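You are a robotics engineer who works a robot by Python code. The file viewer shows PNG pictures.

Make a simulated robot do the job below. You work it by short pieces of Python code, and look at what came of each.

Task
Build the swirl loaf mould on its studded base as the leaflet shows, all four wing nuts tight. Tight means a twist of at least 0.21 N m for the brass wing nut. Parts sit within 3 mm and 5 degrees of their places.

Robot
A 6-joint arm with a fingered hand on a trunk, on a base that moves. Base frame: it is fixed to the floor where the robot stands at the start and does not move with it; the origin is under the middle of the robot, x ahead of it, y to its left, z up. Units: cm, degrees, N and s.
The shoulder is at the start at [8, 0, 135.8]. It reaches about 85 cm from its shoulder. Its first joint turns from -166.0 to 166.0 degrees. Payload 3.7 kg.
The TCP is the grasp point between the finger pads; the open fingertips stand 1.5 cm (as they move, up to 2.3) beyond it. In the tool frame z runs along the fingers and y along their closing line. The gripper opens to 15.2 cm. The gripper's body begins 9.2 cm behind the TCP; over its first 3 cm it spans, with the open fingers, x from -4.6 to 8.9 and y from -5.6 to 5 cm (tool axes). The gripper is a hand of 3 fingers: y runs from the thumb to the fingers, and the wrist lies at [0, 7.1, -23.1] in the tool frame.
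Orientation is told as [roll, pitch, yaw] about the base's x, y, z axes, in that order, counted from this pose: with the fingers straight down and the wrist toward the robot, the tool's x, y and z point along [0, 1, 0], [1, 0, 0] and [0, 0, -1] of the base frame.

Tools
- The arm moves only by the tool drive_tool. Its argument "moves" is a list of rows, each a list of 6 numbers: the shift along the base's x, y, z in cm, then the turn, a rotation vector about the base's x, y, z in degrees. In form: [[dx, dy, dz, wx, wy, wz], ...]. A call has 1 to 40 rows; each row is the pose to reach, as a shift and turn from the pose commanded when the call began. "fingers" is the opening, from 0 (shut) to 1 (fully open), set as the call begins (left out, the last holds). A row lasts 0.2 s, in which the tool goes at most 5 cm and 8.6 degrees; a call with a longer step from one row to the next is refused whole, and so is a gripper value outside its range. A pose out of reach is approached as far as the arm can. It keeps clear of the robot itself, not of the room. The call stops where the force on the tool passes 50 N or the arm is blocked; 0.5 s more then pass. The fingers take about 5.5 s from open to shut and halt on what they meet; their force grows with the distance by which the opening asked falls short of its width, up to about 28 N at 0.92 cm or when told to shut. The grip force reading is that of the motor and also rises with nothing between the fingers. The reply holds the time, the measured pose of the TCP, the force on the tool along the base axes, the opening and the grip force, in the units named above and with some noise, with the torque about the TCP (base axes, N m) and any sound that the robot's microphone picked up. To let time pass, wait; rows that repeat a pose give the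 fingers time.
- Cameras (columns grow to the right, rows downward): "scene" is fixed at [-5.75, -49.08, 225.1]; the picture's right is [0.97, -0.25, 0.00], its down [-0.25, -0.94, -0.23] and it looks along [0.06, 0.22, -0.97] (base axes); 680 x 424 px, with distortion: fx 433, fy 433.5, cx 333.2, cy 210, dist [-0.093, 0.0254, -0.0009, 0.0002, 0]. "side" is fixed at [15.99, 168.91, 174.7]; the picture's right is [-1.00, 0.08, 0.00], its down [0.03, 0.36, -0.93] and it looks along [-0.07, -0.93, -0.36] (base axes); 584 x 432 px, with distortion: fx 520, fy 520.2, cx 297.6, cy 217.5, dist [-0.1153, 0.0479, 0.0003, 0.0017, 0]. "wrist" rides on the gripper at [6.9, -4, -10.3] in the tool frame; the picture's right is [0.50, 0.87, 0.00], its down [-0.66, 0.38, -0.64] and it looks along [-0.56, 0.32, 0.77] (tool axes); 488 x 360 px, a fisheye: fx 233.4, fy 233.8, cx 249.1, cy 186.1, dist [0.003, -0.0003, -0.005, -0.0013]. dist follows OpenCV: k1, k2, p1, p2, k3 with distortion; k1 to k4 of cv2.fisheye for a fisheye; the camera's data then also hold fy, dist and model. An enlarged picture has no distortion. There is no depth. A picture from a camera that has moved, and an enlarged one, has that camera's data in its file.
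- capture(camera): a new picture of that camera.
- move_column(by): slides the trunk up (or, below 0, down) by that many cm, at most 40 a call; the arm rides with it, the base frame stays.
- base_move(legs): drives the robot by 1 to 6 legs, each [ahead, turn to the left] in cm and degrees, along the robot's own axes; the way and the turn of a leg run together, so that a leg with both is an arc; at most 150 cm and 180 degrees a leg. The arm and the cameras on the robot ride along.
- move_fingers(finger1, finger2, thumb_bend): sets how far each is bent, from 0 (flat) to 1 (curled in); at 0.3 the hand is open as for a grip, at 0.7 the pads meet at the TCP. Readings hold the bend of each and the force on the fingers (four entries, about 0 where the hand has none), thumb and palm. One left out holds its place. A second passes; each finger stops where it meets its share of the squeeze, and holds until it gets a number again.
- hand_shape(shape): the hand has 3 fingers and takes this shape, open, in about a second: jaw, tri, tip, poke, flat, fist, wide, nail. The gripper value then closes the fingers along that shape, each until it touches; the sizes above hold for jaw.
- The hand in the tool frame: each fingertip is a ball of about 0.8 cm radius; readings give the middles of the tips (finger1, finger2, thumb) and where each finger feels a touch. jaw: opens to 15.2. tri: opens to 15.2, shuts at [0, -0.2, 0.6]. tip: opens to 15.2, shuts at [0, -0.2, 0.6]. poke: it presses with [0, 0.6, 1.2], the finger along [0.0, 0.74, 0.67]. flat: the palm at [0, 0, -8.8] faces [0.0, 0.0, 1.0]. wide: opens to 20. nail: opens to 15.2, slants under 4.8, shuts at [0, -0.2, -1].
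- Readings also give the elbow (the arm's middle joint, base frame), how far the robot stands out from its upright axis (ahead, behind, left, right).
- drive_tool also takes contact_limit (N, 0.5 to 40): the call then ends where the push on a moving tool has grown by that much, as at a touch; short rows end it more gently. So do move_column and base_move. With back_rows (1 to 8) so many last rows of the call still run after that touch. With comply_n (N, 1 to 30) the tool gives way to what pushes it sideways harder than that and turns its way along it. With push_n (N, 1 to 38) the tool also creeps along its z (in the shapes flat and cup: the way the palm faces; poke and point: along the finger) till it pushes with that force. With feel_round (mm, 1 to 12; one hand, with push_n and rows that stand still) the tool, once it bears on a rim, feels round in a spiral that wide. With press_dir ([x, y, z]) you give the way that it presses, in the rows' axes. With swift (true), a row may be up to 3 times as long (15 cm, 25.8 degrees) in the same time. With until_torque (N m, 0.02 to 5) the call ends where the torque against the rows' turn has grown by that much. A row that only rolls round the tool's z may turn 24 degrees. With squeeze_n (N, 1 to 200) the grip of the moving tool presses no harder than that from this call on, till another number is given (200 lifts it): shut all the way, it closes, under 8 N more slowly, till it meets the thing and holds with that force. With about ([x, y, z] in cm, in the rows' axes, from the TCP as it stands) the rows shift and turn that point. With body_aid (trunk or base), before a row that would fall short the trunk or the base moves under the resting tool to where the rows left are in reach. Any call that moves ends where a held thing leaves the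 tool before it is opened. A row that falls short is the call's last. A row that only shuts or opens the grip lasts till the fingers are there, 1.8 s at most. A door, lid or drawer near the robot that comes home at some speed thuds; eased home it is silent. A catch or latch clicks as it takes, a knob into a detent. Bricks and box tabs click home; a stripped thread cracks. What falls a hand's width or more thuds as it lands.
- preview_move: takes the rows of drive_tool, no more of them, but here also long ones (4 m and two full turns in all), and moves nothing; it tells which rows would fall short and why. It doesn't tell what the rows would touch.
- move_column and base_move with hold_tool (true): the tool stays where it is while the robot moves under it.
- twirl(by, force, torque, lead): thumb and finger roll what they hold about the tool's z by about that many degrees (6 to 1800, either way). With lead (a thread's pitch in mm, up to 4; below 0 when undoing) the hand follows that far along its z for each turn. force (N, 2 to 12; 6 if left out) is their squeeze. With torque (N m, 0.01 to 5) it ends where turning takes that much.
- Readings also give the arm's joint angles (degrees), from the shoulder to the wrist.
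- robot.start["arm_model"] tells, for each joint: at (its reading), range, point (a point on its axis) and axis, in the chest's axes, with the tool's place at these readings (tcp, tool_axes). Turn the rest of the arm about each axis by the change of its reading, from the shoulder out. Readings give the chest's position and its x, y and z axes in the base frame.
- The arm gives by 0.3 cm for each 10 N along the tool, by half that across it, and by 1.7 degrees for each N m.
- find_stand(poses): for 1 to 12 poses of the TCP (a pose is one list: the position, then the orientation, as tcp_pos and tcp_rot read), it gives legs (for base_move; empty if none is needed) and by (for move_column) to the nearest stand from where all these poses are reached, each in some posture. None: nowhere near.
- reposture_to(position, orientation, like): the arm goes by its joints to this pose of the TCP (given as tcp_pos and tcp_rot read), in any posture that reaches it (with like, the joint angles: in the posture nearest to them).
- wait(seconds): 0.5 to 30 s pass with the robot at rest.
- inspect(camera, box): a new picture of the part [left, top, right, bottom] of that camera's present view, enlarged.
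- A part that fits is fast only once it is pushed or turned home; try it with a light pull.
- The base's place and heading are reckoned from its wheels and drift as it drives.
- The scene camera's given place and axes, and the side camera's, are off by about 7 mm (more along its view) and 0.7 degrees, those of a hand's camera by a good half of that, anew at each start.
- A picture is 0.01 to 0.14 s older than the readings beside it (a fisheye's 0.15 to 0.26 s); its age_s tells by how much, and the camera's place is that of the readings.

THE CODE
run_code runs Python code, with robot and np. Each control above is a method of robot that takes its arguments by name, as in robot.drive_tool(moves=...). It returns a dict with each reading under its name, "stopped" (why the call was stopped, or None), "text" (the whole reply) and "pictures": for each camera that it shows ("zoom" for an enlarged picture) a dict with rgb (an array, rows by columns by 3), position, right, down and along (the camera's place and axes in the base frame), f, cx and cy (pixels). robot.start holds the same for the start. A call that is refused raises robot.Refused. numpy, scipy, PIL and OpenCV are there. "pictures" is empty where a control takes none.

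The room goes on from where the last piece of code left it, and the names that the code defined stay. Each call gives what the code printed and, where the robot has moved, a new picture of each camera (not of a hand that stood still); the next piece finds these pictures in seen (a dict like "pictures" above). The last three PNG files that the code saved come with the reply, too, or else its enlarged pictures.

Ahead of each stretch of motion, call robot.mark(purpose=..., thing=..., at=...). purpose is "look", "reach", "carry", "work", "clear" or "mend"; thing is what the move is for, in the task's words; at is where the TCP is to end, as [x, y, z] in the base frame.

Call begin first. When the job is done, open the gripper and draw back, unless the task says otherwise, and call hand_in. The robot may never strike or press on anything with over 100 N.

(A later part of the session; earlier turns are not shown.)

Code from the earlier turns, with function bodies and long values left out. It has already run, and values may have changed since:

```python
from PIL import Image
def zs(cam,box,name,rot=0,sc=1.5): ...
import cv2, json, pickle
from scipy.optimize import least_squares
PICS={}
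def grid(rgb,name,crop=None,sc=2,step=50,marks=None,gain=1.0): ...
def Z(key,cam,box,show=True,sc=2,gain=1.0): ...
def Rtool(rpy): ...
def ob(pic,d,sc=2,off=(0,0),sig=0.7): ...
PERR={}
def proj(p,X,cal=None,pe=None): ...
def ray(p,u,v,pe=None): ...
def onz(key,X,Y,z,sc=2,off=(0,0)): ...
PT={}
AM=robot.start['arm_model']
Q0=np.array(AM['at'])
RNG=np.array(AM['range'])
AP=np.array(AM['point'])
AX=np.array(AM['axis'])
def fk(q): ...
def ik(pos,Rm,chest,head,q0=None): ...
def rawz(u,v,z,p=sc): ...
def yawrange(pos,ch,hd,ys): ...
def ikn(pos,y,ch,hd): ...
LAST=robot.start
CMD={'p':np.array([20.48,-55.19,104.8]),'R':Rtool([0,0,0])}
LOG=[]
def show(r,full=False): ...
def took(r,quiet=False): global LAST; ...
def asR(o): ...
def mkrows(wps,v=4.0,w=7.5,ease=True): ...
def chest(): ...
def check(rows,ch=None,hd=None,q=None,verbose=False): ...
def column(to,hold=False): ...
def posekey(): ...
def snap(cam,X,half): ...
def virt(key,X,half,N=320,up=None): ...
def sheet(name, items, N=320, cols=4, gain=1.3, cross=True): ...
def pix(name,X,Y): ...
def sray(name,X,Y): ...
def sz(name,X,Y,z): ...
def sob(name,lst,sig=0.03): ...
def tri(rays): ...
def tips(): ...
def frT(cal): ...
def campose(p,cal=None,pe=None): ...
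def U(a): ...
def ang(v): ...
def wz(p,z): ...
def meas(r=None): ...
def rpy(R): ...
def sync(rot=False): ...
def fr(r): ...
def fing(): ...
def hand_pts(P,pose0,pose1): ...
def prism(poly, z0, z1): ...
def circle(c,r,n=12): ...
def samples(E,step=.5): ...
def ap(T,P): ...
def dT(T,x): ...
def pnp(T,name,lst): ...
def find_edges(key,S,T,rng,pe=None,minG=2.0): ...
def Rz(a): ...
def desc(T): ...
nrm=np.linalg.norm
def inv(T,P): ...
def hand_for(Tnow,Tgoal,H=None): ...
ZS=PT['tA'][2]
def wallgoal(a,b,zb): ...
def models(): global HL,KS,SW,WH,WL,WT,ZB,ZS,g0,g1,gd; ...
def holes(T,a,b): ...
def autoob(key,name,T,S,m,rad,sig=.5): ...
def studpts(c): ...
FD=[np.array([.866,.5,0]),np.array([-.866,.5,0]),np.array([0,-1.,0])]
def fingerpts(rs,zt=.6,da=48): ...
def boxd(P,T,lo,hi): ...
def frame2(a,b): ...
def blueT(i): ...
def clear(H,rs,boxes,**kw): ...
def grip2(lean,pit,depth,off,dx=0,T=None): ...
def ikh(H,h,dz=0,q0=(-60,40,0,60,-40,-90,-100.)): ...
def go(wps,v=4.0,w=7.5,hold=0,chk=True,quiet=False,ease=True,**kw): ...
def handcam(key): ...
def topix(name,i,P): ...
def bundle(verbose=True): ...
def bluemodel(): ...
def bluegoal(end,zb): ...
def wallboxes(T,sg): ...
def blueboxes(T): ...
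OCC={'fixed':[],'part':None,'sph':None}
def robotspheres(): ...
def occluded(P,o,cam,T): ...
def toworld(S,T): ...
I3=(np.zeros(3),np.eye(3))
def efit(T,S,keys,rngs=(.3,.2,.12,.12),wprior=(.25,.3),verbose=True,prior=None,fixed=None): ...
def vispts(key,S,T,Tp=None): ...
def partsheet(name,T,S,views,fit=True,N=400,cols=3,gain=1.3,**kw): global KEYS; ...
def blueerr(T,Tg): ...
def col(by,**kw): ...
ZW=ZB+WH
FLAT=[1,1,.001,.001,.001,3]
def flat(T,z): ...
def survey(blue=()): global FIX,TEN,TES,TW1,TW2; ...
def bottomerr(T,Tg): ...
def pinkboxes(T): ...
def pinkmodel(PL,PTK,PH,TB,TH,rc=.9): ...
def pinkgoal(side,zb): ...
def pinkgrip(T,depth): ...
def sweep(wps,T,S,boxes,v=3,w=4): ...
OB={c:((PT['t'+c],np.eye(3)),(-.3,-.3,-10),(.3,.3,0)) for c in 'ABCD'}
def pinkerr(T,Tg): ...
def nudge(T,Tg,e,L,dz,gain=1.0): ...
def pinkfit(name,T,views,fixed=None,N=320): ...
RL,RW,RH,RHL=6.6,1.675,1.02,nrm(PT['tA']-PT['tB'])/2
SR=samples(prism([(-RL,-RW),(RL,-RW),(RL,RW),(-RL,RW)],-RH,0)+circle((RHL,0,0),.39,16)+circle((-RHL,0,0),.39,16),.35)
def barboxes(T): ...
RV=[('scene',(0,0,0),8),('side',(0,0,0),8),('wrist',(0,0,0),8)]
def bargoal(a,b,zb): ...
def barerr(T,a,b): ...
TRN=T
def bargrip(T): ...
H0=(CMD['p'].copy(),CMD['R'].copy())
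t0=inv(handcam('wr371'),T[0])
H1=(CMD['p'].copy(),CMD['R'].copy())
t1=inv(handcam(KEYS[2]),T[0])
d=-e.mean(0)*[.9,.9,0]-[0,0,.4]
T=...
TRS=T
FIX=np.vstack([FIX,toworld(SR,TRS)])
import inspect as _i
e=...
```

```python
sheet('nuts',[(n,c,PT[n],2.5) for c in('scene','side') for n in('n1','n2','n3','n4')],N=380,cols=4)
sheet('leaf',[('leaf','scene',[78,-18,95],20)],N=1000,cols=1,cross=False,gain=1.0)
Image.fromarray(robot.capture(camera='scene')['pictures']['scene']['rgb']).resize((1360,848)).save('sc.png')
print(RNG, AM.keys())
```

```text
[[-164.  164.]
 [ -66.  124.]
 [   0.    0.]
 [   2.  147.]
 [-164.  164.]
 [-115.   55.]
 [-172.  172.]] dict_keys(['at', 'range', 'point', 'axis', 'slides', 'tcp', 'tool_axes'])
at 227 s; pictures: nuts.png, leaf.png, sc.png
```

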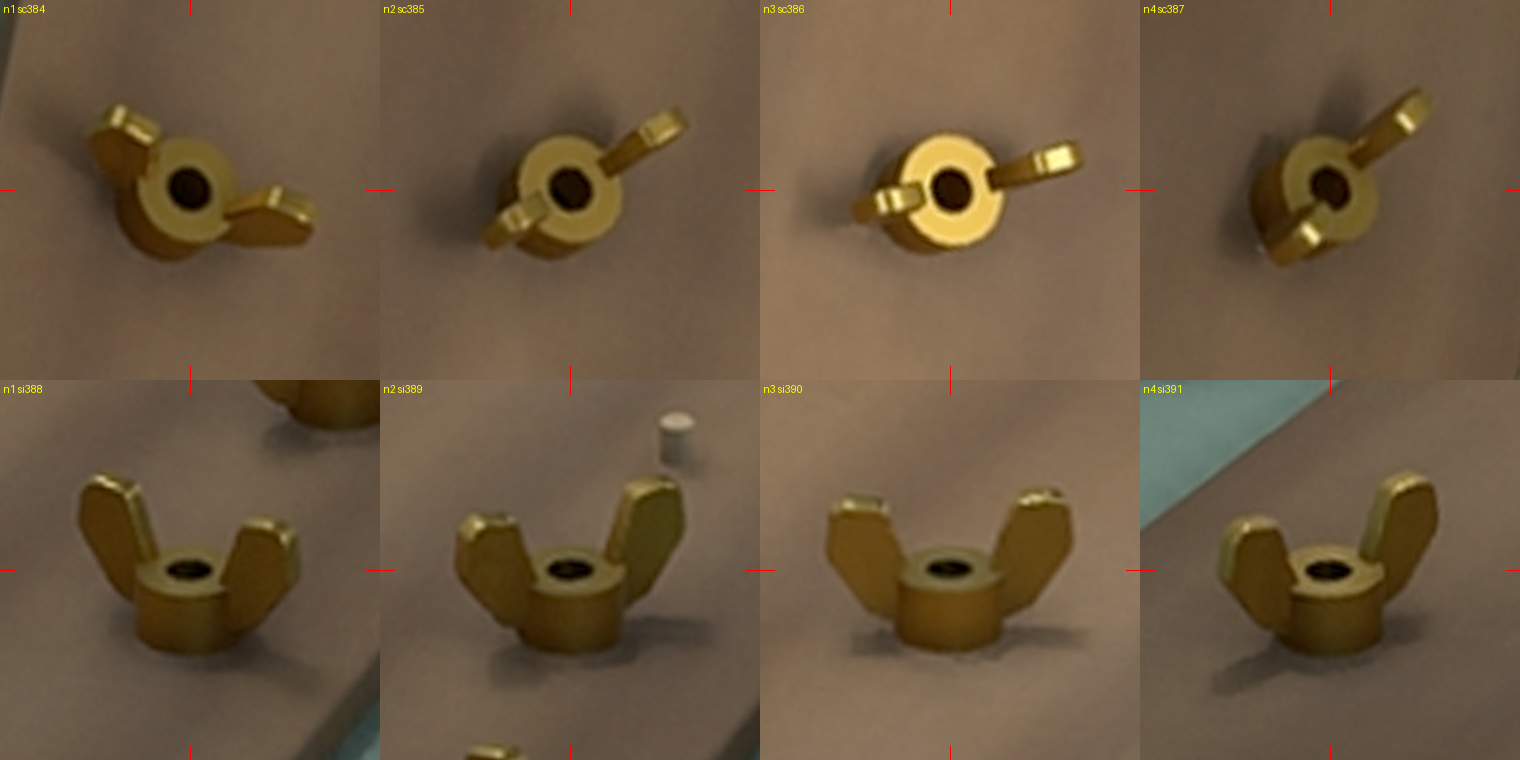

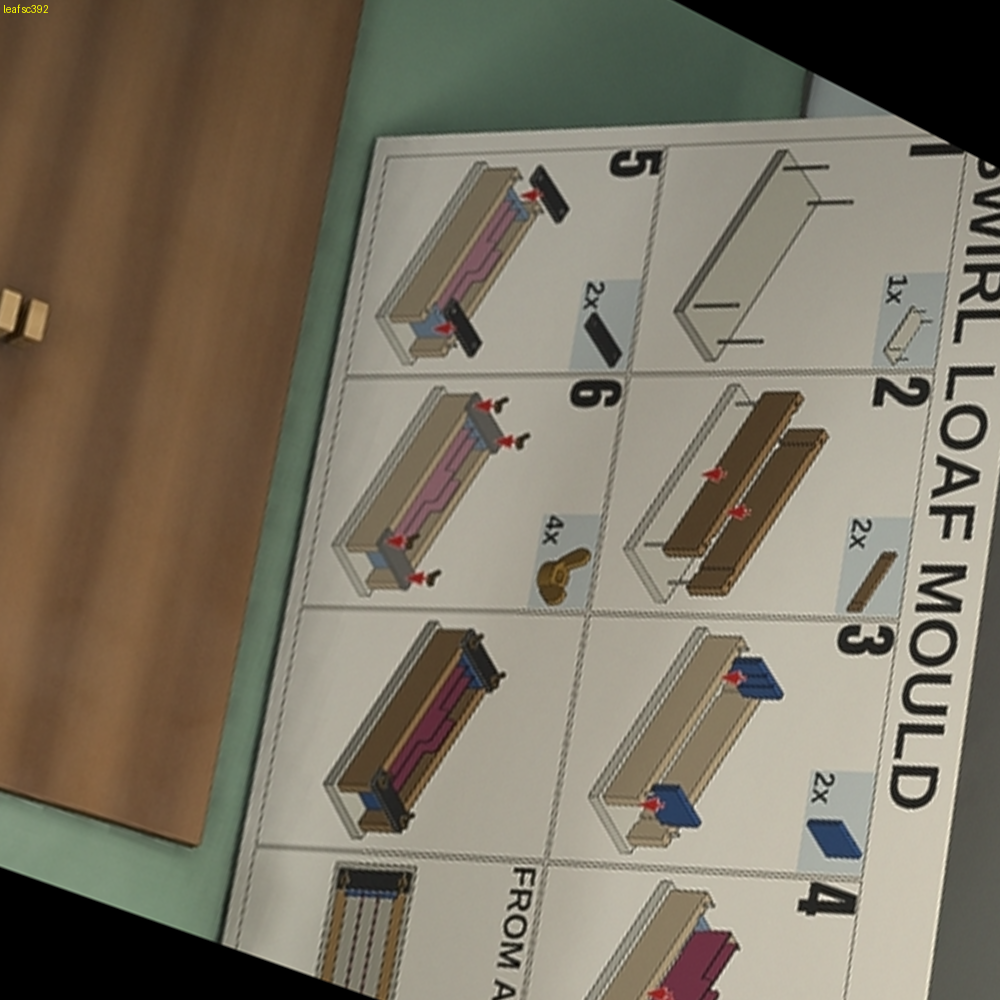

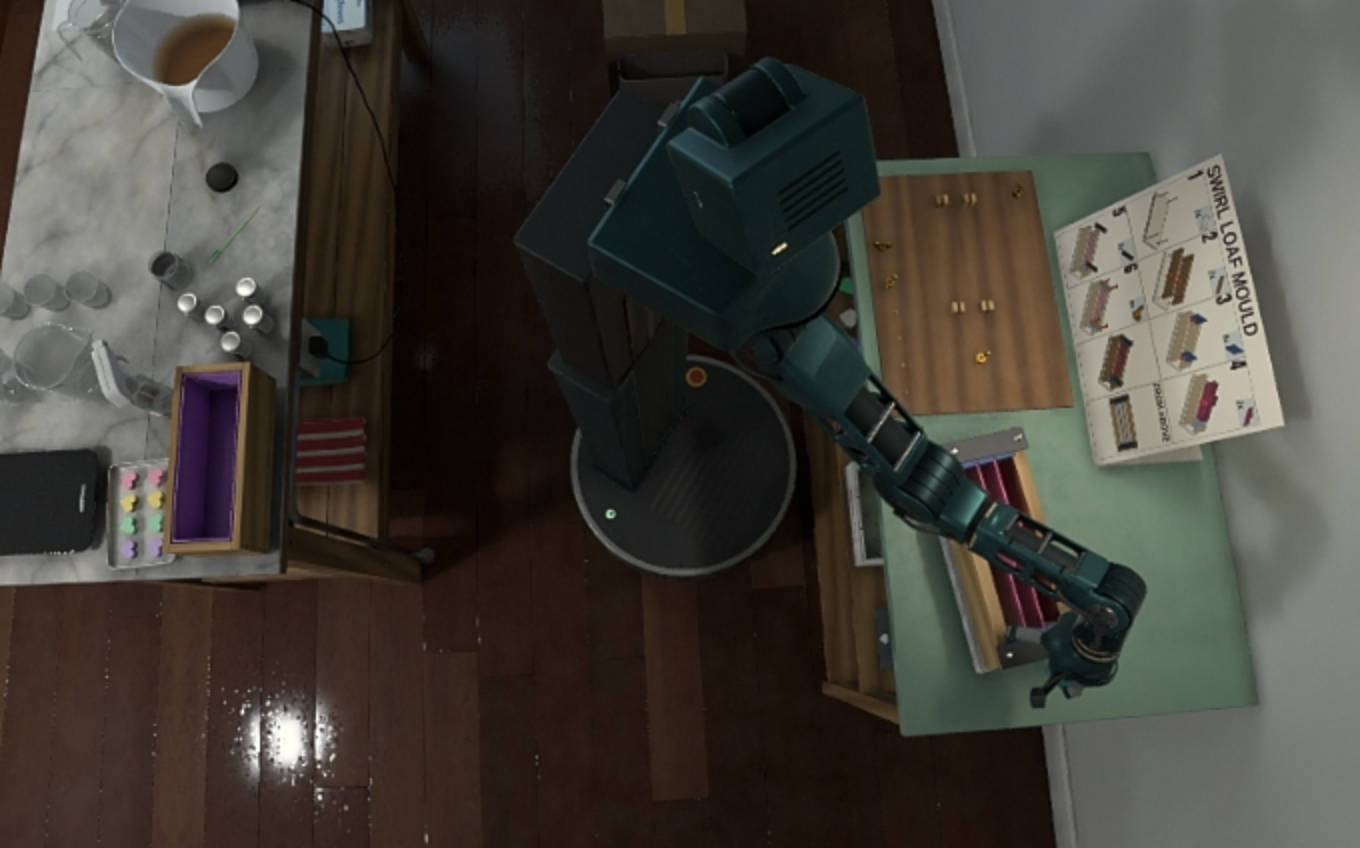

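```python
for r in LOG:
    if 'fingertips' in r and r['finger_force']>2:
        t=np.array(r['fingertips']); rr=np.hypot(t[:,0],t[:,1]); lat=[np.cross(d,a)[2] for d,a in zip(FD,t)]
        print(r['clock'],r['finger_force'],np.array(r['finger forces'])[[0,1,4]],'r',rr.round(2),'lat',np.round(lat,2),'z',t[:,2],r['bend'],r['gripper_width'])
H=meas(); tips=np.array(LAST['fingertips'])
sheet('tips',[('t%d'%i,c,ap(H,tips[i]),3) for c in('wrist','side') for i in range(3)],N=450,cols=3,gain=1.8)
print(AP,AX,Q0,AM['tcp'],AM['tool_axes'])
```

```text
28.3 7.5 [6.4 0.  6.3] r [2.77 1.53 0.8 ] lat [ 0.02 -0.04 -0.04] z [0.71 0.36 0.41] [0.59, 0.67, 0.69] 1.71
31.5 16.0 [16.6 13.8  3.4] r [2.55 1.03 1.  ] lat [-0.03  0.04  0.  ] z [0.73 0.18 0.18] [0.61, 0.7, 0.65] 2.61
33.6 16.7 [15.8 10.6  4.9] r [2.59 0.92 1.04] lat [-0.07  0.   -0.04] z [0.76 0.13 0.  ] [0.6, 0.71, 0.65] 2.72
34.1 14.8 [16.5 10.6  5.7] r [2.59 0.92 1.04] lat [-0.07  0.   -0.04] z [0.76 0.13 0.  ] [0.6, 0.71, 0.65] 2.63
38.4 15.6 [16. 11.  5.] r [2.59 0.92 1.04] lat [-0.07  0.   -0.04] z [0.76 0.13 0.  ] [0.6, 0.71, 0.65] 2.67
39.5 15.6 [16.  11.   5.1] r [2.59 0.92 1.04] lat [-0.07  0.   -0.04] z [0.76 0.13 0.  ] [0.6, 0.71, 0.65] 2.67
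41.7 16.0 [16.1 11.   5.1] r [2.59 0.92 1.04] lat [-0.07  0.   -0.04] z [0.76 0.13 0.  ] [0.6, 0.71, 0.65] 2.67
45.4 15.9 [16.1 10.9  5.3] r [2.59 0.92 1.04] lat [-0.07  0.   -0.04] z [0.76 0.13 0.  ] [0.6, 0.71, 0.65] 2.67
46.8 15.8 [16.4 12.7  5.4] r [2.59 0.92 1.04] lat [-0.07  0.   -0.04] z [0.76 0.13 0.  ] [0.6, 0.71, 0.65] 2.68
60.6 7.1 [7.3 2.3 4.3] r [2.13 1.95 2.29] lat [ 0.03 -0.11 -0.01] z [0.94 0.58 0.59] [0.61, 0.64, 0.62] 2.37
61.9 9.0 [9.5 5.3 4.2] r [2.35 1.78 2.18] lat [-0.03 -0.07 -0.06] z [0.97 0.68 0.87] [0.61, 0.65, 0.65] 2.32
62.9 10.5 [10.2  6.2  4.4] r [2.08 1.95 2.18] lat [0.07 0.02 0.04] z [0.96 0.62 0.73] [0.62, 0.64, 0.63] 2.31
64.8 11.1 [10.3  6.2  4.4] r [2.08 1.95 2.18] lat [0.07 0.02 0.04] z [0.96 0.62 0.73] [0.62, 0.64, 0.63] 2.28
69.8 10.6 [10.3  6.1  4.1] r [2.08 1.85 2.18] lat [ 0.07 -0.04  0.04] z [0.96 0.59 0.73] [0.62, 0.65, 0.63] 2.27
70.9 10.6 [10.2  6.2  4.2] r [2.08 1.85 2.18] lat [ 0.07 -0.04  0.04] z [0.96 0.59 0.73] [0.62, 0.65, 0.63] 2.27
72.5 10.1 [10.1  6.3  3.9] r [2.24 1.85 2.18] lat [ 0.04 -0.04  0.04] z [0.95 0.59 0.73] [0.62, 0.65, 0.63] 2.27
76.4 10.1 [10.5  6.8  3.5] r [2.24 1.85 2.18] lat [ 0.04 -0.04  0.04] z [0.95 0.59 0.73] [0.62, 0.65, 0.63] 2.27
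77.8 12.3 [12.2  7.3  5.1] r [2.35 1.56 1.7 ] lat [ 0.1  -0.06  0.05] z [1.02 0.84 0.63] [0.61, 0.66, 0.65] 2.03
88.2 10.0 [ 6.9  6.1 13. ] r [0.98 1.03 1.83] lat [ 0.06 -0.03 -0.01] z [0.49 0.36 0.67] [0.7, 0.7, 0.66] 1.19
89.2 10.3 [ 7.6  5.7 13.2] r [0.98 1.03 1.83] lat [ 0.06 -0.03 -0.01] z [0.49 0.36 0.67] [0.7, 0.7, 0.66] 1.39
94.1 10.0 [ 7.5  6.  13.5] r [1.   1.09 1.83] lat [-0.03 -0.01 -0.01] z [0.58 0.47 0.67] [0.7, 0.69, 0.66] 1.35
95.6 9.9 [ 7.5  6.  13.5] r [1.   1.09 1.83] lat [-0.03 -0.01 -0.01] z [0.58 0.47 0.67] [0.7, 0.69, 0.66] 1.35
96.7 9.5 [ 7.5  6.  13.5] r [1.   1.09 1.83] lat [-0.03 -0.01 -0.01] z [0.58 0.47 0.67] [0.7, 0.69, 0.66] 1.35
97.6 9.9 [ 7.4  5.9 13.5] r [1.   1.09 1.83] lat [-0.03 -0.01 -0.01] z [0.58 0.47 0.67] [0.7, 0.69, 0.66] 1.35
99.3 10.1 [ 7.5  6.  13.5] r [1.   1.09 1.83] lat [-0.03 -0.04 -0.01] z [0.58 0.45 0.67] [0.7, 0.7, 0.66] 1.35
104.4 10.3 [ 7.4  6.5 13.9] r [1.   1.09 1.83] lat [-0.03 -0.04 -0.01] z [0.58 0.45 0.67] [0.7, 0.7, 0.66] 1.36
112.3 6.6 [3.4 3.5 6.8] r [0.92 0.96 2.01] lat [0.07 0.09 0.05] z [0.66 0.67 1.11] [0.69, 0.7, 0.68] 1.09
113.5 10.5 [ 5.3  5.5 10. ] r [0.82 0.88 1.88] lat [-0.11  0.08  0.03] z [0.66 0.6  1.03] [0.7, 0.7, 0.67] 0.99
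118.7 10.3 [5.4 5.5 9.9] r [0.82 0.88 1.88] lat [-0.11  0.08  0.03] z [0.66 0.6  1.03] [0.7, 0.7, 0.68] 0.98
119.8 9.7 [5.4 5.6 9.9] r [0.82 0.88 1.88] lat [-0.11  0.08  0.03] z [0.66 0.6  1.03] [0.7, 0.7, 0.68] 0.98
125.6 11.2 [ 5.8  6.1 10.2] r [0.82 0.81 1.88] lat [-0.11  0.02  0.03] z [0.66 0.59 1.03] [0.7, 0.7, 0.67] 0.98
135.9 5.0 [4.9 3.6 2.4] r [1.14 0.76 0.91] lat [-0.07  0.03  0.  ] z [0.5  0.64 0.62] [0.69, 0.7, 0.69] 0.28
137.1 4.6 [4.5 0.  5.3] r [1.23 0.76 0.7 ] lat [-0.07  0.03 -0.05] z [0.55 0.64 0.59] [0.68, 0.7, 0.7] 0.17
138.4 6.2 [4.3 4.  3.8] r [1.18 0.92 0.74] lat [ 0.06  0.02 -0.01] z [0.6  0.48 0.54] [0.68, 0.7, 0.7] 0.27
143.7 4.7 [4.5 4.4 0.1] r [1.18 0.74 0.74] lat [ 0.06 -0.06 -0.01] z [0.6  0.5  0.54] [0.68, 0.71, 0.69] 0.27
145.4 4.8 [4.3 4.4 0.1] r [1.18 0.74 0.74] lat [ 0.06 -0.06 -0.01] z [0.6  0.5  0.54] [0.68, 0.71, 0.69] 0.27
146.5 4.7 [4.3 4.4 0. ] r [1.18 0.74 0.74] lat [ 0.06 -0.06 -0.01] z [0.6  0.5  0.54] [0.68, 0.71, 0.69] 0.27
146.9 4.2 [4.5 4.5 0. ] r [1.18 0.74 0.74] lat [ 0.06 -0.06 -0.01] z [0.6  0.5  0.54] [0.68, 0.71, 0.69] 0.27
147.9 4.3 [4.5 4.6 0.1] r [1.18 0.74 0.74] lat [ 0.06 -0.06 -0.01] z [0.6  0.5  0.54] [0.68, 0.71, 0.69] 0.27
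153.6 4.6 [4.7 5.  0. ] r [1.18 0.74 0.74] lat [ 0.06 -0.06 -0.01] z [0.6  0.5  0.54] [0.68, 0.71, 0.69] 0.26
161.6 4.7 [4.6 1.1 3.8] r [0.92 1.29 1.11] lat [ 0.1   0.09 -0.01] z [0.24 0.67 0.71] [0.71, 0.67, 0.69] 0.4
162.8 5.5 [5.  2.2 3.1] r [0.96 1.14 1.  ] lat [ 0.01  0.02 -0.03] z [0.09 0.7  0.61] [0.71, 0.68, 0.68] 0.29
163.6 7.8 [6.6 3.9 4.6] r [0.98 0.96 0.81] lat [-0.05 -0.05  0.06] z [0.18 0.65 0.67] [0.71, 0.7, 0.7] 0.18
164.9 2.8 [2.4 2.3 1.8] r [1.22 0.82 0.86] lat [-0.03 -0.01  0.02] z [0.53 0.58 0.63] [0.69, 0.7, 0.7] 0.43
169.7 3.4 [3.3 0.  3.6] r [1.23 0.75 0.76] lat [-0.08 -0.03 -0.03] z [0.87 0.64 0.58] [0.67, 0.7, 0.7] 0.25
170.9 5.2 [4.1 0.1 5.7] r [1.19 0.84 0.72] lat [-0.04  0.   -0.01] z [0.97 0.53 0.64] [0.67, 0.7, 0.7] 0.23
173.4 4.4 [3.8 2.2 1.6] r [1.05 1.1  1.19] lat [-0.06 -0.03  0.11] z [0.48 0.69 0.53] [0.69, 0.69, 0.68] 0.43
174.2 7.2 [5.9 4.1 4.3] r [1.18 0.86 0.82] lat [ 0.11 -0.   -0.04] z [0.62 0.51 0.78] [0.69, 0.7, 0.7] 0.23
175.5 8.2 [6.  4.5 4.9] r [1.18 0.86 0.82] lat [ 0.11 -0.   -0.04] z [0.62 0.51 0.78] [0.69, 0.7, 0.7] 0.23
181.5 7.7 [6.1 4.7 4.9] r [1.18 0.86 0.82] lat [ 0.11 -0.   -0.04] z [0.62 0.51 0.78] [0.69, 0.7, 0.7] 0.23
183.0 7.3 [6.  4.7 4.8] r [1.18 0.86 0.82] lat [ 0.11 -0.   -0.04] z [0.62 0.51 0.78] [0.69, 0.7, 0.7] 0.23
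184.0 7.6 [6.1 4.7 4.9] r [1.18 0.86 0.82] lat [ 0.11 -0.   -0.04] z [0.62 0.51 0.78] [0.69, 0.7, 0.7] 0.23
188.9 7.8 [6.1 4.7 4.9] r [1.18 0.86 0.82] lat [ 0.11 -0.   -0.04] z [0.62 0.51 0.78] [0.69, 0.7, 0.7] 0.23
198.0 10.2 [6.8 5.6 7.8] r [3.53 3.39 2.9 ] lat [0.03 0.12 0.03] z [0.62 0.73 0.71] [0.55, 0.57, 0.6] 4.15
199.7 10.5 [ 4.4  6.4 10.9] r [3.64 3.35 2.84] lat [ 0.01 -0.04  0.02] z [0.72 0.88 0.74] [0.55, 0.56, 0.6] 4.13
202.8 11.1 [ 4.4  6.3 10.8] r [3.64 3.35 2.84] lat [ 0.01 -0.04  0.02] z [0.72 0.88 0.74] [0.55, 0.56, 0.6] 4.13
205.1 10.8 [ 4.4  6.4 10.9] r [3.64 3.35 2.84] lat [ 0.01 -0.04  0.02] z [0.72 0.88 0.74] [0.55, 0.56, 0.6] 4.12
214.2 9.1 [3.9 7.1 7.5] r [3.58 3.45 2.9 ] lat [ 0.07  0.08 -0.01] z [0.71 0.76 0.78] [0.55, 0.56, 0.61] 4.12
215.9 10.4 [4.9 5.  9.9] r [3.59 3.6  2.75] lat [0.03 0.   0.  ] z [0.82 0.68 0.61] [0.55, 0.55, 0.6] 4.05
217.4 10.1 [4.8 5.1 9.9] r [3.59 3.6  2.75] lat [0.03 0.   0.  ] z [0.82 0.68 0.61] [0.55, 0.55, 0.6] 4.05
223.1 9.9 [4.9 5.  9.9] r [3.59 3.6  2.75] lat [0.03 0.   0.  ] z [0.82 0.68 0.61] [0.55, 0.55, 0.6] 4.05
224.2 9.5 [4.8 5.1 9.9] r [3.59 3.6  2.75] lat [0.03 0.   0.  ] z [0.82 0.68 0.61] [0.55, 0.55, 0.6] 4.05
226.2 9.7 [4.8 5.  9.9] r [3.59 3.6  2.75] lat [0.03 0.   0.  ] z [0.82 0.68 0.61] [0.55, 0.55, 0.6] 4.05
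[[  8.     0.03   9.83]
 [  8.     0.03   0.01]
 [ 11.09  -8.71  -4.35]
 [ 18.8  -30.5  -11.33]
 [ 21.8  -38.98 -12.55]
 [ 27.53 -55.19  -7.94]
 [ 23.03 -55.19 -13.3 ]] [[ 0.    -0.    -1.   ]
 [-0.943 -0.334  0.   ]
 [ 0.     0.     0.   ]
 [-0.943 -0.334  0.   ]
 [ 0.322 -0.911  0.259]
 [-0.763 -0.088  0.64 ]
 [-0.642  0.    -0.766]] [  70.52   64.83    0.     40.17  -41.48 -113.93  -84.92] [20.48, -55.19, -31.0] [[0.0004, 1.0, -0.0002], [1.0, -0.0004, 0.0006], [0.0006, -0.0002, -1.0]]
at 227 s; pictures: tips.png
```

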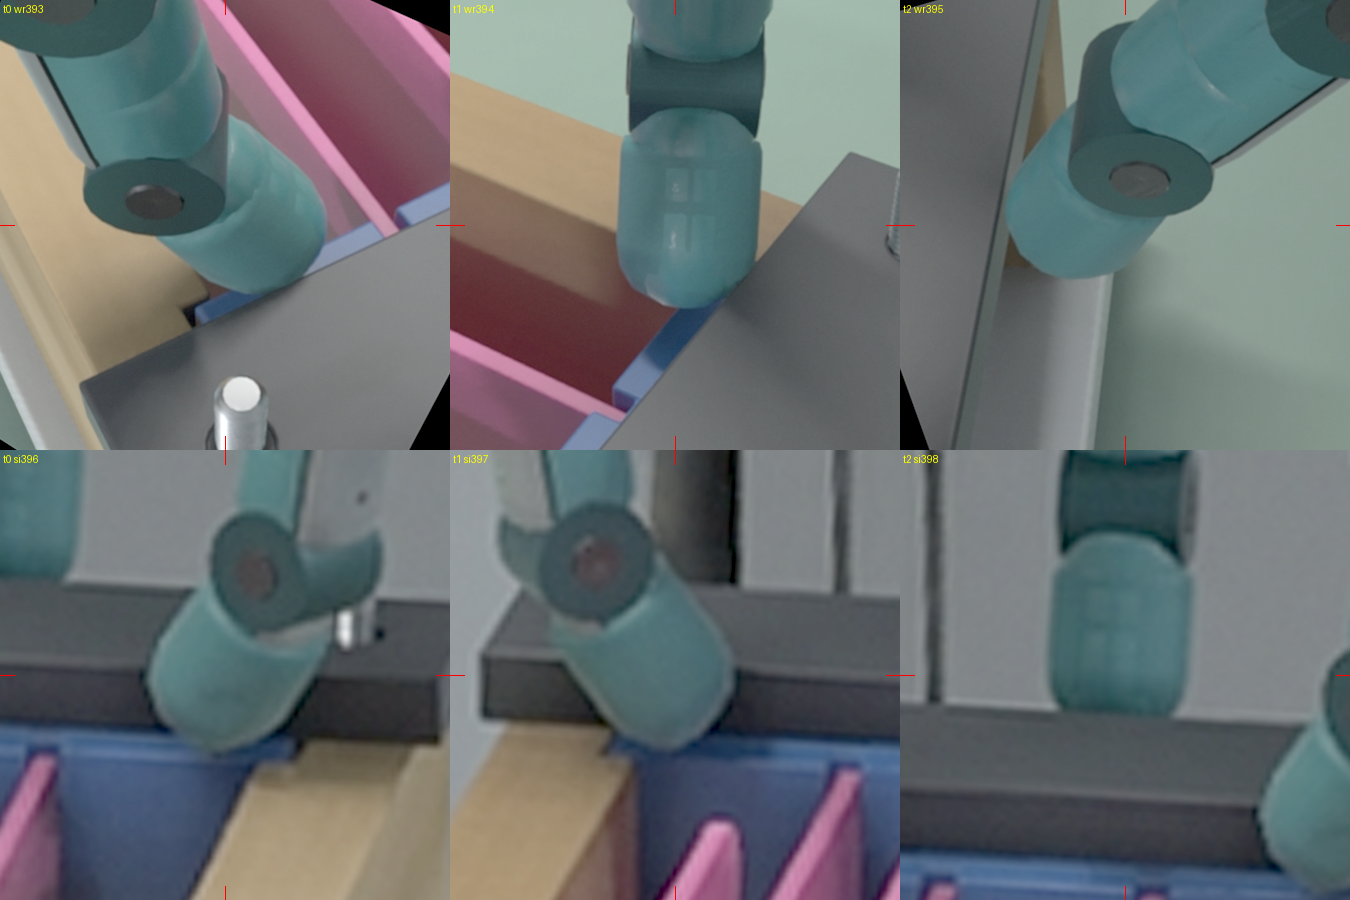

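```python
sheet('st',[('C','wrist',PT['tC']-[0,0,.5],1.0),('D','wrist',PT['tD']-[0,0,.5],1.0),('A','side',PT['tA']-[0,0,.5],1.0),('B','side',PT['tB']-[0,0,.5],1.0),('A','scene',PT['tA']-[0,0,.5],1.0),('C','scene',PT['tC']-[0,0,.5],1.0)],N=450,cols=3,gain=1.0)
sheet('n3',[('n3','side',PT['n3'],2.0),('n3','scene',PT['n3'],2.0)],N=800,cols=2,gain=1.6)
```

```text
at 227 s; pictures: st.png, n3.png
```

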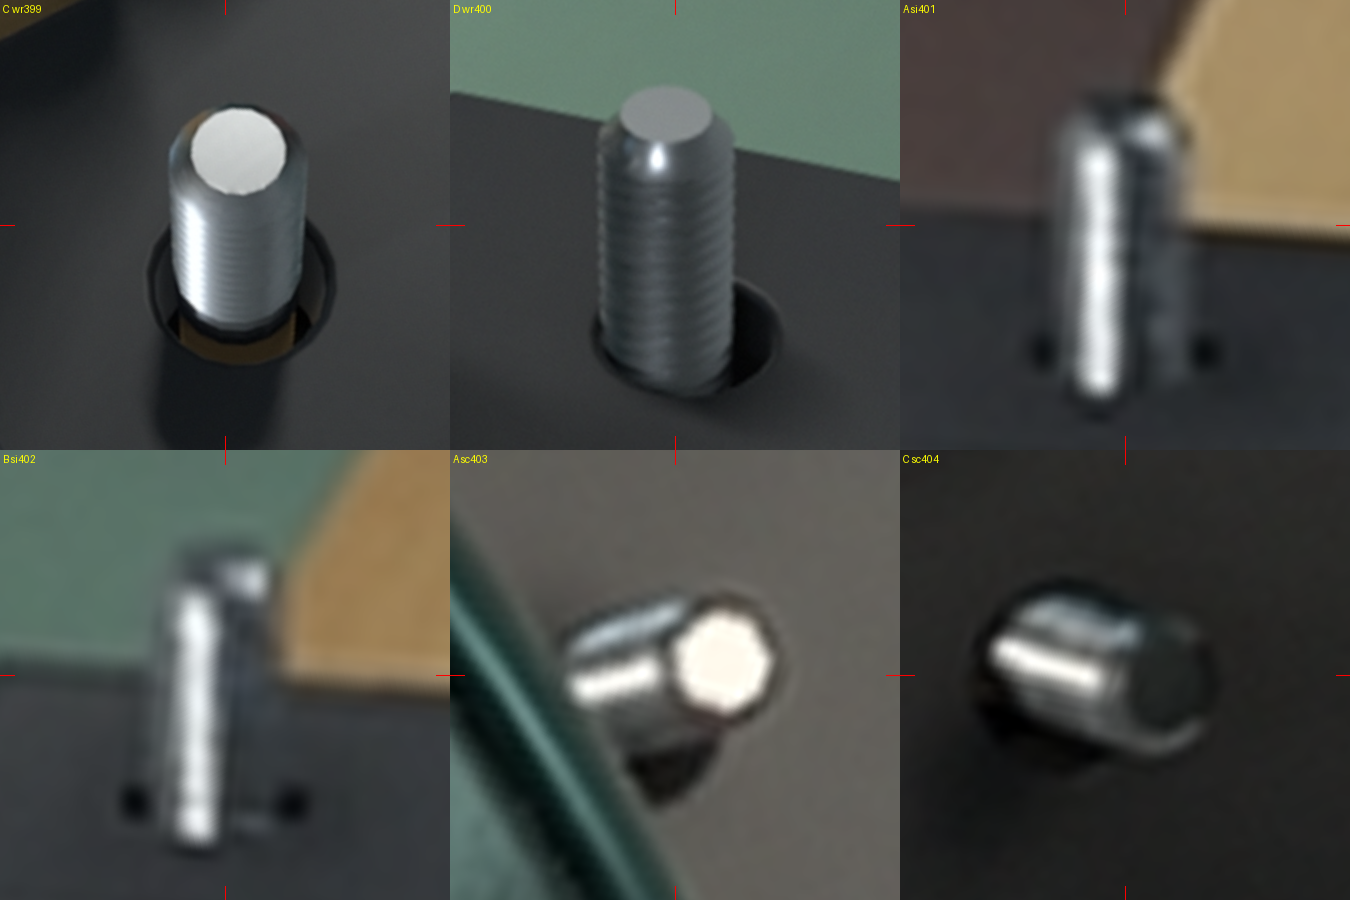

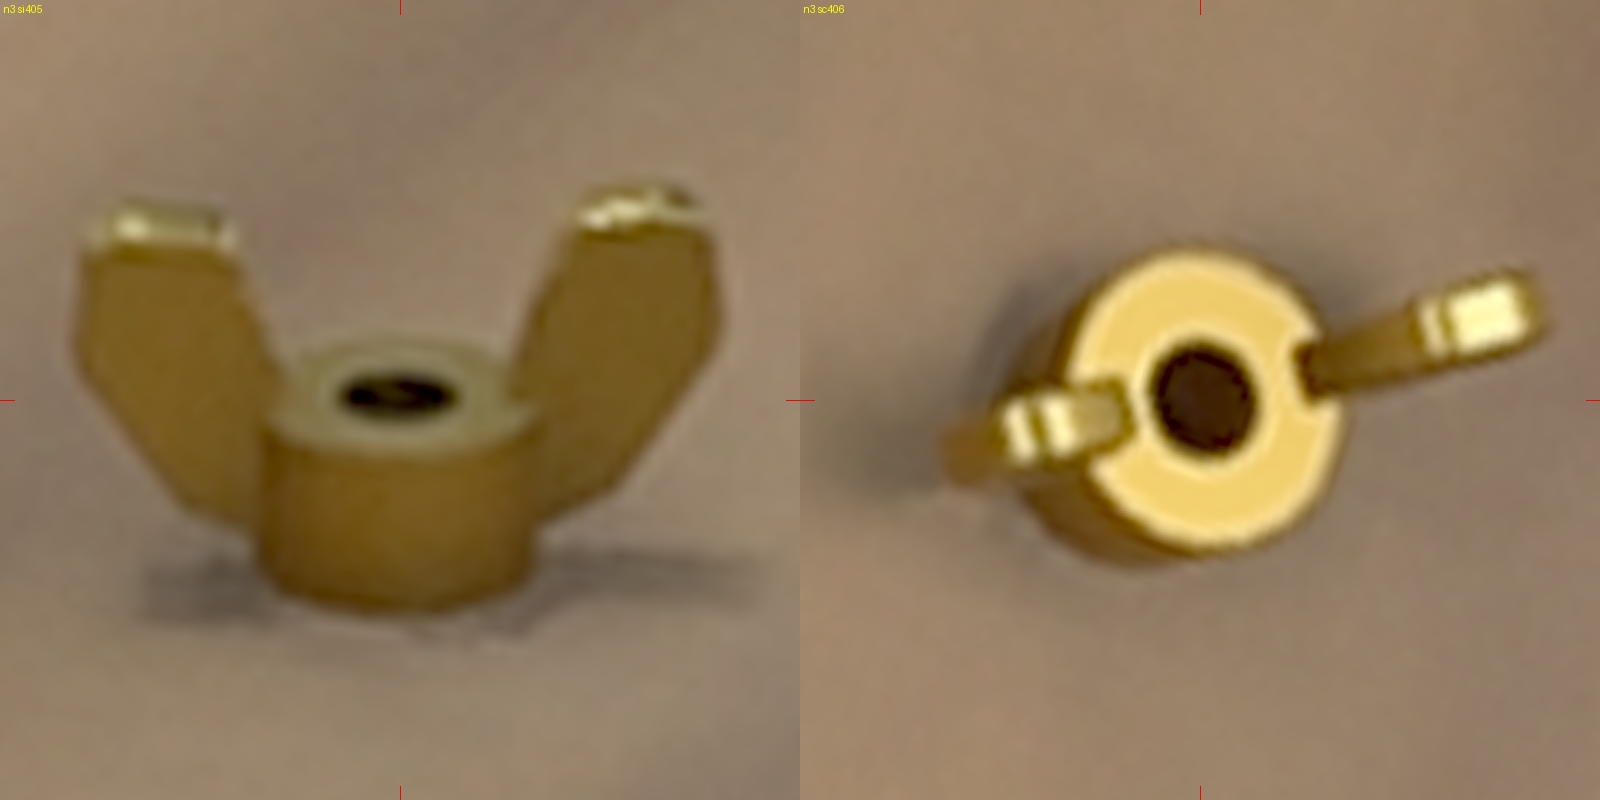

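```python
c3=tri([sray('n3',398,395),sray('n3',1203,399)]); print(c3)
W=18; nn=np.r_[U(W+90)[:2],0]; ww=np.r_[U(W)[:2],0]
def onplane(name,X,Y,c,n,off):
    o,d=sray(name,X,Y); return o+d*((c+n*off-o)@n)/(d@n)
for X,Y in[(540,528),(620,487),(722,335),(712,235),(680,218),(600,222),(570,235),(515,375),(255,532),(190,508),(72,355),(82,258),(120,245),(205,243),(238,258),(280,395)]:
    P=onplane('n3',X,Y,c3[0],nn,.17)-c3[0]; print((X,Y),round(P@ww,2),round(P[2],2))
print(onplane('n3',398,612,c3[0],nn,.69)-c3[0], onplane('n3',398,452,c3[0],nn,.69)-c3[0])
print(FLAT)
```

```text
(array([ 56.069, -19.856,  87.68 ]), [0.003, 0.003])
(540, 528) -0.69 -0.69
(620, 487) -1.1 -0.48
(722, 335) -1.61 0.33
(712, 235) -1.56 0.88
(680, 218) -1.39 0.98
(600, 222) -0.99 0.98
(570, 235) -0.84 0.91
(515, 375) -0.57 0.16
(255, 532) 0.74 -0.64
(190, 508) 1.07 -0.49
(72, 355) 1.66 0.38
(82, 258) 1.6 0.91
(120, 245) 1.41 0.97
(205, 243) 0.99 0.96
(238, 258) 0.82 0.87
(280, 395) 0.61 0.11
[-0.14   0.68  -0.874] [-0.14   0.68   0.004]
[1, 1, 0.001, 0.001, 0.001, 3]
at 227 s; pictures: none, as the robot has not moved
```

```python
from scipy.spatial import ConvexHull
NB,NH,NT_=.69,.88,.165
WO=np.array([(.69,.22),(1.09,.40),(1.62,1.23),(1.57,1.78),(1.40,1.86),(.99,1.85),(.83,1.77),(.55,.88)])
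def nutedges():
    E=[]
    for s in(1,-1):
        for i in range(len(WO)-1):
            a,b=WO[i],WO[i+1]; t=(b-a)/nrm(b-a); n=np.array([s*t[1],0,-t[0]])
            for f in(1,-1): E.append((np.array([s*a[0],f*NT_,a[1]]),np.array([s*b[0],f*NT_,b[1]]),n,np.array([0,f,0.])))
    S=[]
    for a,b,n1,n2 in E:
        L=nrm(b-a); n=max(1,int(L/.13))
        for t in(np.arange(n)+.5)/n: S.append(np.r_[a+(b-a)*t,(b-a)/L,n1,n2])
    for th in np.radians(np.arange(0,360,12)):
        u=np.array([np.cos(th),np.sin(th),0]); t=np.array([-u[1],u[0],0])
        if abs(u[1]*NB)>NT_+.03: S.append(np.r_[u*NB+[0,0,NH],t,u,0,0,1])
        S.append(np.r_[u*NB,t,u,0,0,-1]); S.append(np.r_[u*.29+[0,0,NH],t,0,0,1,0,0,1])
    return np.array(S)
SN=nutedges()
th_=np.radians(np.arange(0,360,15)); NHULL=[ConvexHull([[NB*np.cos(t),NB*np.sin(t),z] for t in th_ for z in(0,NH)]).equations]+[ConvexHull([[s*r,f*NT_,z] for r,z in WO for f in(1,-1)]).equations for s in(1,-1)]
def nutS(T,o):
    q=inv(T,o); a=np.arctan2(q[1],q[0]); S=[SN]
    for s in(1,-1):
        b=a+s*np.arccos(min(.99,NB/np.hypot(*q[:2]))); v=q/nrm(q)
        S.append([np.r_[NB*np.cos(b),NB*np.sin(b),z,0,0,1,v,v] for z in np.linspace(.1,.8,7)])
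    S=np.vstack(S); V=q-S[:,:3]; V/=nrm(V,axis=1)[:,None]; ok=(np.sum(S[:,6:9]*V,1)>.03)|(np.sum(S[:,9:12]*V,1)>.03)
    for Eq in NHULL:
        d=S[:,:3]@Eq[:,:3].T+Eq[:,3]+.012; k=V@Eq[:,:3].T; k=np.where(abs(k)<1e-9,1e-9,k); t=-d/k
        ta=np.where(k<0,t,-9e9).max(1); tb=np.where(k>0,t,9e9).min(1); ok&=~((tb>ta)&(tb>.03))
    return S[ok]
def tightspheres():
    H=meas(); S=[]
    for d,t in zip(FD,np.array(LAST['fingertips'])):
        r=np.hypot(*t[:2]); J=[t,d*(r+1.55)+[0,0,t[2]-1.4],d*(min(r+3.1,.72*r+3.6))+[0,0,-4.1],d*3.9+[0,0,-8.9]]
        for a,b,ra,rb in zip(J[:-1],J[1:],(.95,1.15,1.15),(1.15,1.15,1.15)): S+=[np.r_[ap(H,a+(b-a)*u),ra+(rb-ra)*u] for u in np.linspace(0,1,9)]
    return np.array(S),robotspheres()[1]
def nutvis(T,k,pe=None):
    o=campose(PICS[k],None,pe)[0]; S=nutS(T,o); return S[~occluded(ap(T,S[:,:3]),o,PICS[k]['cam'],T)]
def nfit(T,keys,rngs=(.2,.12,.08,.08),prior=None,wprior=(.25,.3),fixed=None,verbose=True):
    T0=T; x=np.zeros(12); OCC['sph']=tightspheres()
    for rng in rngs:
        Tc=dT(T0,x); pe=x[6:].copy(); data=[]
        for k in keys:
            w=PICS[k]['cam']=='wrist'; o=campose(PICS[k],None,pe if w else None)[0]
            L=[(nutvis(Tc,k,pe if w else None),Tc,False)]
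            if fixed is not None and w: L.append((fixed[~occluded(fixed[:,:3],o,'wrist',Tc)],I3,True))
            for S_,T_,fx in L:
                f=find_edges(k,S_,T_,rng,pe if w else None,minG=1.0 if w else 1.5) if len(S_) else []
                if f: data.append((k,w,fx,S_[[a[0] for a in f],:3],np.array([a[2] for a in f]),f[0][3]))
        def parts(x):
            T1=dT(T0,x); r=[]; Rw=cv2.Rodrigues(np.radians(x[9:]-pe[3:]))[0]
            for k,w,fx,M,n,o in data:
                P=M if fx else ap(T1,M)
                r.append(np.sum((P-o-(x[6:9]-pe[:3]))*(n@Rw.T),1) if w else np.sum((P-o)*n,1))
            return r
        pr=np.r_[prior if prior is not None else [3,3,3,20,20,20],[wprior[0]/3]*3,[wprior[1]/3]*3]; sg=max(.02,rng/5)
        def res(x):
            r=np.concatenate(parts(x))/sg; return np.r_[np.sign(r)*np.sqrt(np.log1p(r*r)),x/pr]
        x=least_squares(res,x).x
    R_=parts(x); nfit.score=sum((abs(r)<.03).sum() for d,r in zip(data,R_) if not d[2])
    if verbose: print('nfit',x[:6],'wrist',x[6:],' '.join('%s%s:%d/%d(%.3f)'%(d[0],'f' if d[2] else '',(abs(r)<.03).sum(),len(r),np.median(abs(r))) for d,r in zip(data,R_)))
    for k in keys:
        if PICS[k]['cam']=='wrist': PERR[PICS[k]['pose']]=x[6:].copy()
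    return dT(T0,x)
def nitems(T,keys,half=2.3,lab=''):
    return [(lab,k,ap(T,(0,0,.8)),half,np.vstack([ap(T,nutvis(T,k,PERR.get(PICS[k].get('pose')))[:,:3]),[[0,0,0]]])) for k in keys]
TN={}; it=[]
for n,W in dict(n1=160,n2=36,n3=18,n4=57).items():
    ks=[snap(c,PT[n],2.5) for c in('scene','side')]
    TN[n]=nfit((PT[n]-[0,0,.86],Rz(W)),ks,rngs=(.3,.2,.12,.08,.08),prior=[1,1,1,.001,.001,10]); print(n,desc(TN[n])); it+=nitems(TN[n],ks,lab=n)
sheet('nuts',it,N=380,cols=4,cross=False)
c,h=chest(); ys=np.arange(-60,301,10); print(' '*12,''.join(str(abs(y)//100) if y%100==0 else ' ' for y in ys))
for n in('tA','tB','tC','tD'):
    for z in(147.8,140,130,120,110,100):
        print(n,'%8.1f '%z,yawrange(PT[n]+[0,0,1.2],[c[0],c[1],z],h,ys))
for n in TN:
    for z in(147.8,138,130,120,110):
        print(n,'%8.1f '%z,yawrange(TN[n][0]+[0,0,1.6],[c[0],c[1],z],h,ys))
```

```text
nfit [ 0.01   0.009 -0.026 -0.    -0.    -0.378] wrist [0. 0. 0. 0. 0. 0.] sc407:103/150(0.018) si408:117/150(0.015)
n1 pos [46.117  3.649 86.768] roll 0.00 pitch 0.00 yaw 159.62
nfit [-0.002  0.004 -0.026 -0.    -0.    -0.162] wrist [0. 0. 0. 0. 0. 0.] sc409:111/144(0.021) si410:126/150(0.017)
n2 pos [45.244 -3.133 86.768] roll -0.00 pitch -0.00 yaw 35.84
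nfit [ 0.015 -0.009 -0.016 -0.     0.    -0.854] wrist [0. 0. 0. 0. 0. 0.] sc411:100/141(0.022) si412:121/147(0.013)
n3 pos [ 56.076 -19.866  86.778] roll -0.00 pitch 0.00 yaw 17.15
nfit [ 0.011  0.027 -0.027 -0.    -0.    -5.43 ] wrist [0. 0. 0. 0. 0. 0.] sc413:108/142(0.016) si414:117/148(0.017)
n4 pos [73.199  7.677 86.77 ] roll -0.00 pitch 0.00 yaw 51.57
                   0         1         2         3
tA    147.8  .............########.########.......
tA    140.0  ...............######..#####.........
tA    130.0  .....................................
tA    120.0  .....................................
tA    110.0  .....................................
tA    100.0  .....................................
tB    147.8  ............##########.##########....
tB    140.0  ..............#######..#######.......
tB    130.0  ..................###..####..........
tB    120.0  .....................................
tB    110.0  .....................................
tB    100.0  .....................................
tC    147.8  .........#########.#########.........
tC    140.0  .......###########.###########.......
tC    130.0  ..........########..########.........
tC    120.0  ............#####...#####............
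tC    110.0  ...............##...##...............
tC    100.0  .....................................
tD    147.8  ................###.###..............
tD    140.0  .............######.######...........
tD    130.0  ...........########.#######..........
tD    120.0  ...........########.########.........
tD    110.0  ............######..#######..........
tD    100.0  ...............###..####.............
n1    147.8  ###########################.#########
n1    138.0  ##................#########..########
n1    130.0  ....................#######..#######.
n1    120.0  ........................###..###.....
n1    110.0  .....................................
n2    147.8  ####..........#############.#########
n2    138.0  #.................########..#########
n2    130.0  ....................######..######...
n2    120.0  .....................................
n2    110.0  .....................................
n3    147.8  ##.........#############.############
n3    138.0  ..............##########.##########..
n3    130.0  ................########.########....
n3    120.0  ...................####...####.......
n3    110.0  .....................................
n4    147.8  .....................................
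n4    138.0  .....................................
n4    130.0  .....................................
n4    120.0  ........................##.###.......
n4    110.0  .......................###..###......
at 227 s; pictures: nuts.png
```

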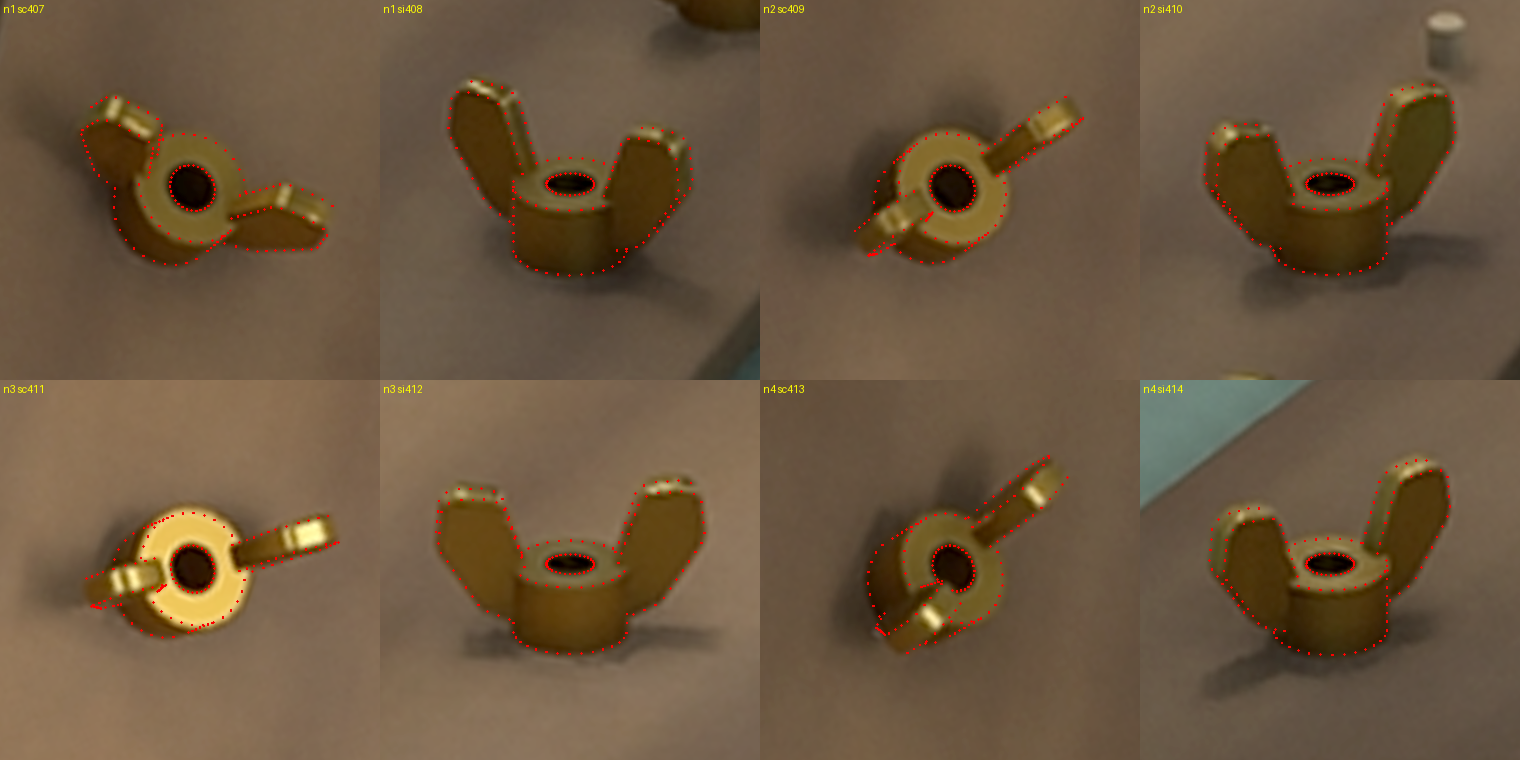

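```python
for b in OCC['fixed']:
    P=ap(b[0],np.array([b[1],b[2]])); print(P.round(1).tolist())
def nyaw(T): return float(np.degrees(np.arctan2(T[1][1,0],T[1][0,0])))
psi=nyaw(TN['n3'])+90; G=TN['n3'][0]+.12*U(psi); G[2]=88.40
robot.mark(purpose='reach',thing='brass wing nut',at=G.round(2).tolist())
p=CMD['p']
go([(p+[0,0.3,4.5],None),([48,-57,105],92),([54.5,-30,105],104),(G+[0,-.8,11],psi),(G+[0,0,2.3],psi)],v=4.3,hold=3,fingers=fr(2.3))
fing()
ks=[snap(c,ap(TN['n3'],(0,0,.8)),3) for c in('wrist','side')]
T=nfit(TN['n3'],ks,rngs=(.4,.25,.15,.08,.08),prior=[.001]*6,wprior=(.6,.6))
sheet('a',nitems(T,ks,3.5),N=700,cols=2,cross=False)
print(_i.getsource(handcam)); H=handcam(ks[0]); print(H[0],rpy(H[1]),inv(H,T[0]))
```

```text
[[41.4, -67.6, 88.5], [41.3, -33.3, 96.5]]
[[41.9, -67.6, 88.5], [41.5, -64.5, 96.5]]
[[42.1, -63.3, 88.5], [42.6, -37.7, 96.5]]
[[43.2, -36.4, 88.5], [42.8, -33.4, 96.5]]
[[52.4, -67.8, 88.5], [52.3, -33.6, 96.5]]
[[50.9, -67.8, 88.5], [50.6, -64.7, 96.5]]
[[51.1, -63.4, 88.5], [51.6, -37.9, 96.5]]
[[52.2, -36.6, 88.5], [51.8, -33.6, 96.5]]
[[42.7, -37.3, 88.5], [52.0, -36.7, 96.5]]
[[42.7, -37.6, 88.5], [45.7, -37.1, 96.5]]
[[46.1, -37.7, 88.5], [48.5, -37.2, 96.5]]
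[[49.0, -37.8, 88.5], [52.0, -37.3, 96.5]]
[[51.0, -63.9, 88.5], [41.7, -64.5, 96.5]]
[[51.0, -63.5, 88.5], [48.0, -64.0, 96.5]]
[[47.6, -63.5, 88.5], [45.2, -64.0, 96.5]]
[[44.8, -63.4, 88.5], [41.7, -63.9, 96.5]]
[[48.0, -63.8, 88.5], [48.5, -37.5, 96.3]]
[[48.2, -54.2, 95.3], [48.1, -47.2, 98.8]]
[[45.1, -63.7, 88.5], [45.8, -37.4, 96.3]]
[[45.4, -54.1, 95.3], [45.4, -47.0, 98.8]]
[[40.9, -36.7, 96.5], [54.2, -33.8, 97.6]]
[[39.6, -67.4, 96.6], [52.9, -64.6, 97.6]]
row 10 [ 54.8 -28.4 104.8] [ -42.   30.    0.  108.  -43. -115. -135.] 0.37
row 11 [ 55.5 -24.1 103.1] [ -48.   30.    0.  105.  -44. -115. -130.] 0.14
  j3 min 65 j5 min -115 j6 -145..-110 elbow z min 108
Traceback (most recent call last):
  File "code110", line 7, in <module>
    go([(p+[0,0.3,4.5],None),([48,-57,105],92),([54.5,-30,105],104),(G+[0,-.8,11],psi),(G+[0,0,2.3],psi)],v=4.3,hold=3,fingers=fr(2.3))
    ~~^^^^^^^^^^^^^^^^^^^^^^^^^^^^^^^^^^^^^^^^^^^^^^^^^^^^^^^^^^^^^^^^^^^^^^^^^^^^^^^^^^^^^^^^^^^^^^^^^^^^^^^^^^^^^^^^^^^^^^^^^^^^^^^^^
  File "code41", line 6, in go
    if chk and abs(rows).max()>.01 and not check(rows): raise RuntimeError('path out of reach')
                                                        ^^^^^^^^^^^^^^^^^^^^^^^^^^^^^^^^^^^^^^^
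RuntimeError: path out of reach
at 227 s; pictures: none, as the robot has not moved
```

```python
go([(p+[0,0.3,4.5],None),([49,-57,104],94),([56.2,-30,102.8],psi),(G+[0.1,-1.2,9],psi),(G+[0,0,2.3],psi)],v=4.3,hold=3,fingers=fr(2.3))
fing()
ks=[snap(c,ap(TN['n3'],(0,0,.8)),3) for c in('wrist','side')]
T=nfit(TN['n3'],ks,rngs=(.4,.25,.15,.08,.08),prior=[.001]*6,wprior=(.6,.6))
sheet('a',nitems(T,ks,3.5),N=700,cols=2,cross=False)
H=handcam(ks[0]); print(H[0],rpy(H[1]),inv(H,T[0]))
```

```text
j3 min 65 j5 min -111 j6 -145..-110 elbow z min 108
t 231.0 pos [ 55.87 -19.73  90.77] rot [ -0.1   0.1 106.8] F [ 0.4 -0.2 -0.6] T [-0.01 -0.01  0.01] w 2.96 ff 0.0 [0.1 0.  0.  0.  0.  0. ]  
    mean force: [0.14, 0.13, -0.04]
    joints allow a turn about the tool's z of: [20.0, -60.0]
  dev [-0.181  0.012  0.049] [-0.018 -0.077 -0.302]
  r [2.38  2.338 2.26 ] z [0.57 0.59 0.56] [0.62, 0.62, 0.62]
nfit [-0.  0. -0. -0. -0.  0.] wrist [ 0.024  0.171 -0.37  -0.033 -0.018 -0.257] wr415:129/142(0.012) si416:107/141(0.015)
[ 56.054 -19.495  90.456] [ -0.054   0.003 106.602] [ 0.089 -0.361  3.678]
at 231 s; pictures: scene, wrist, side, a.png
```

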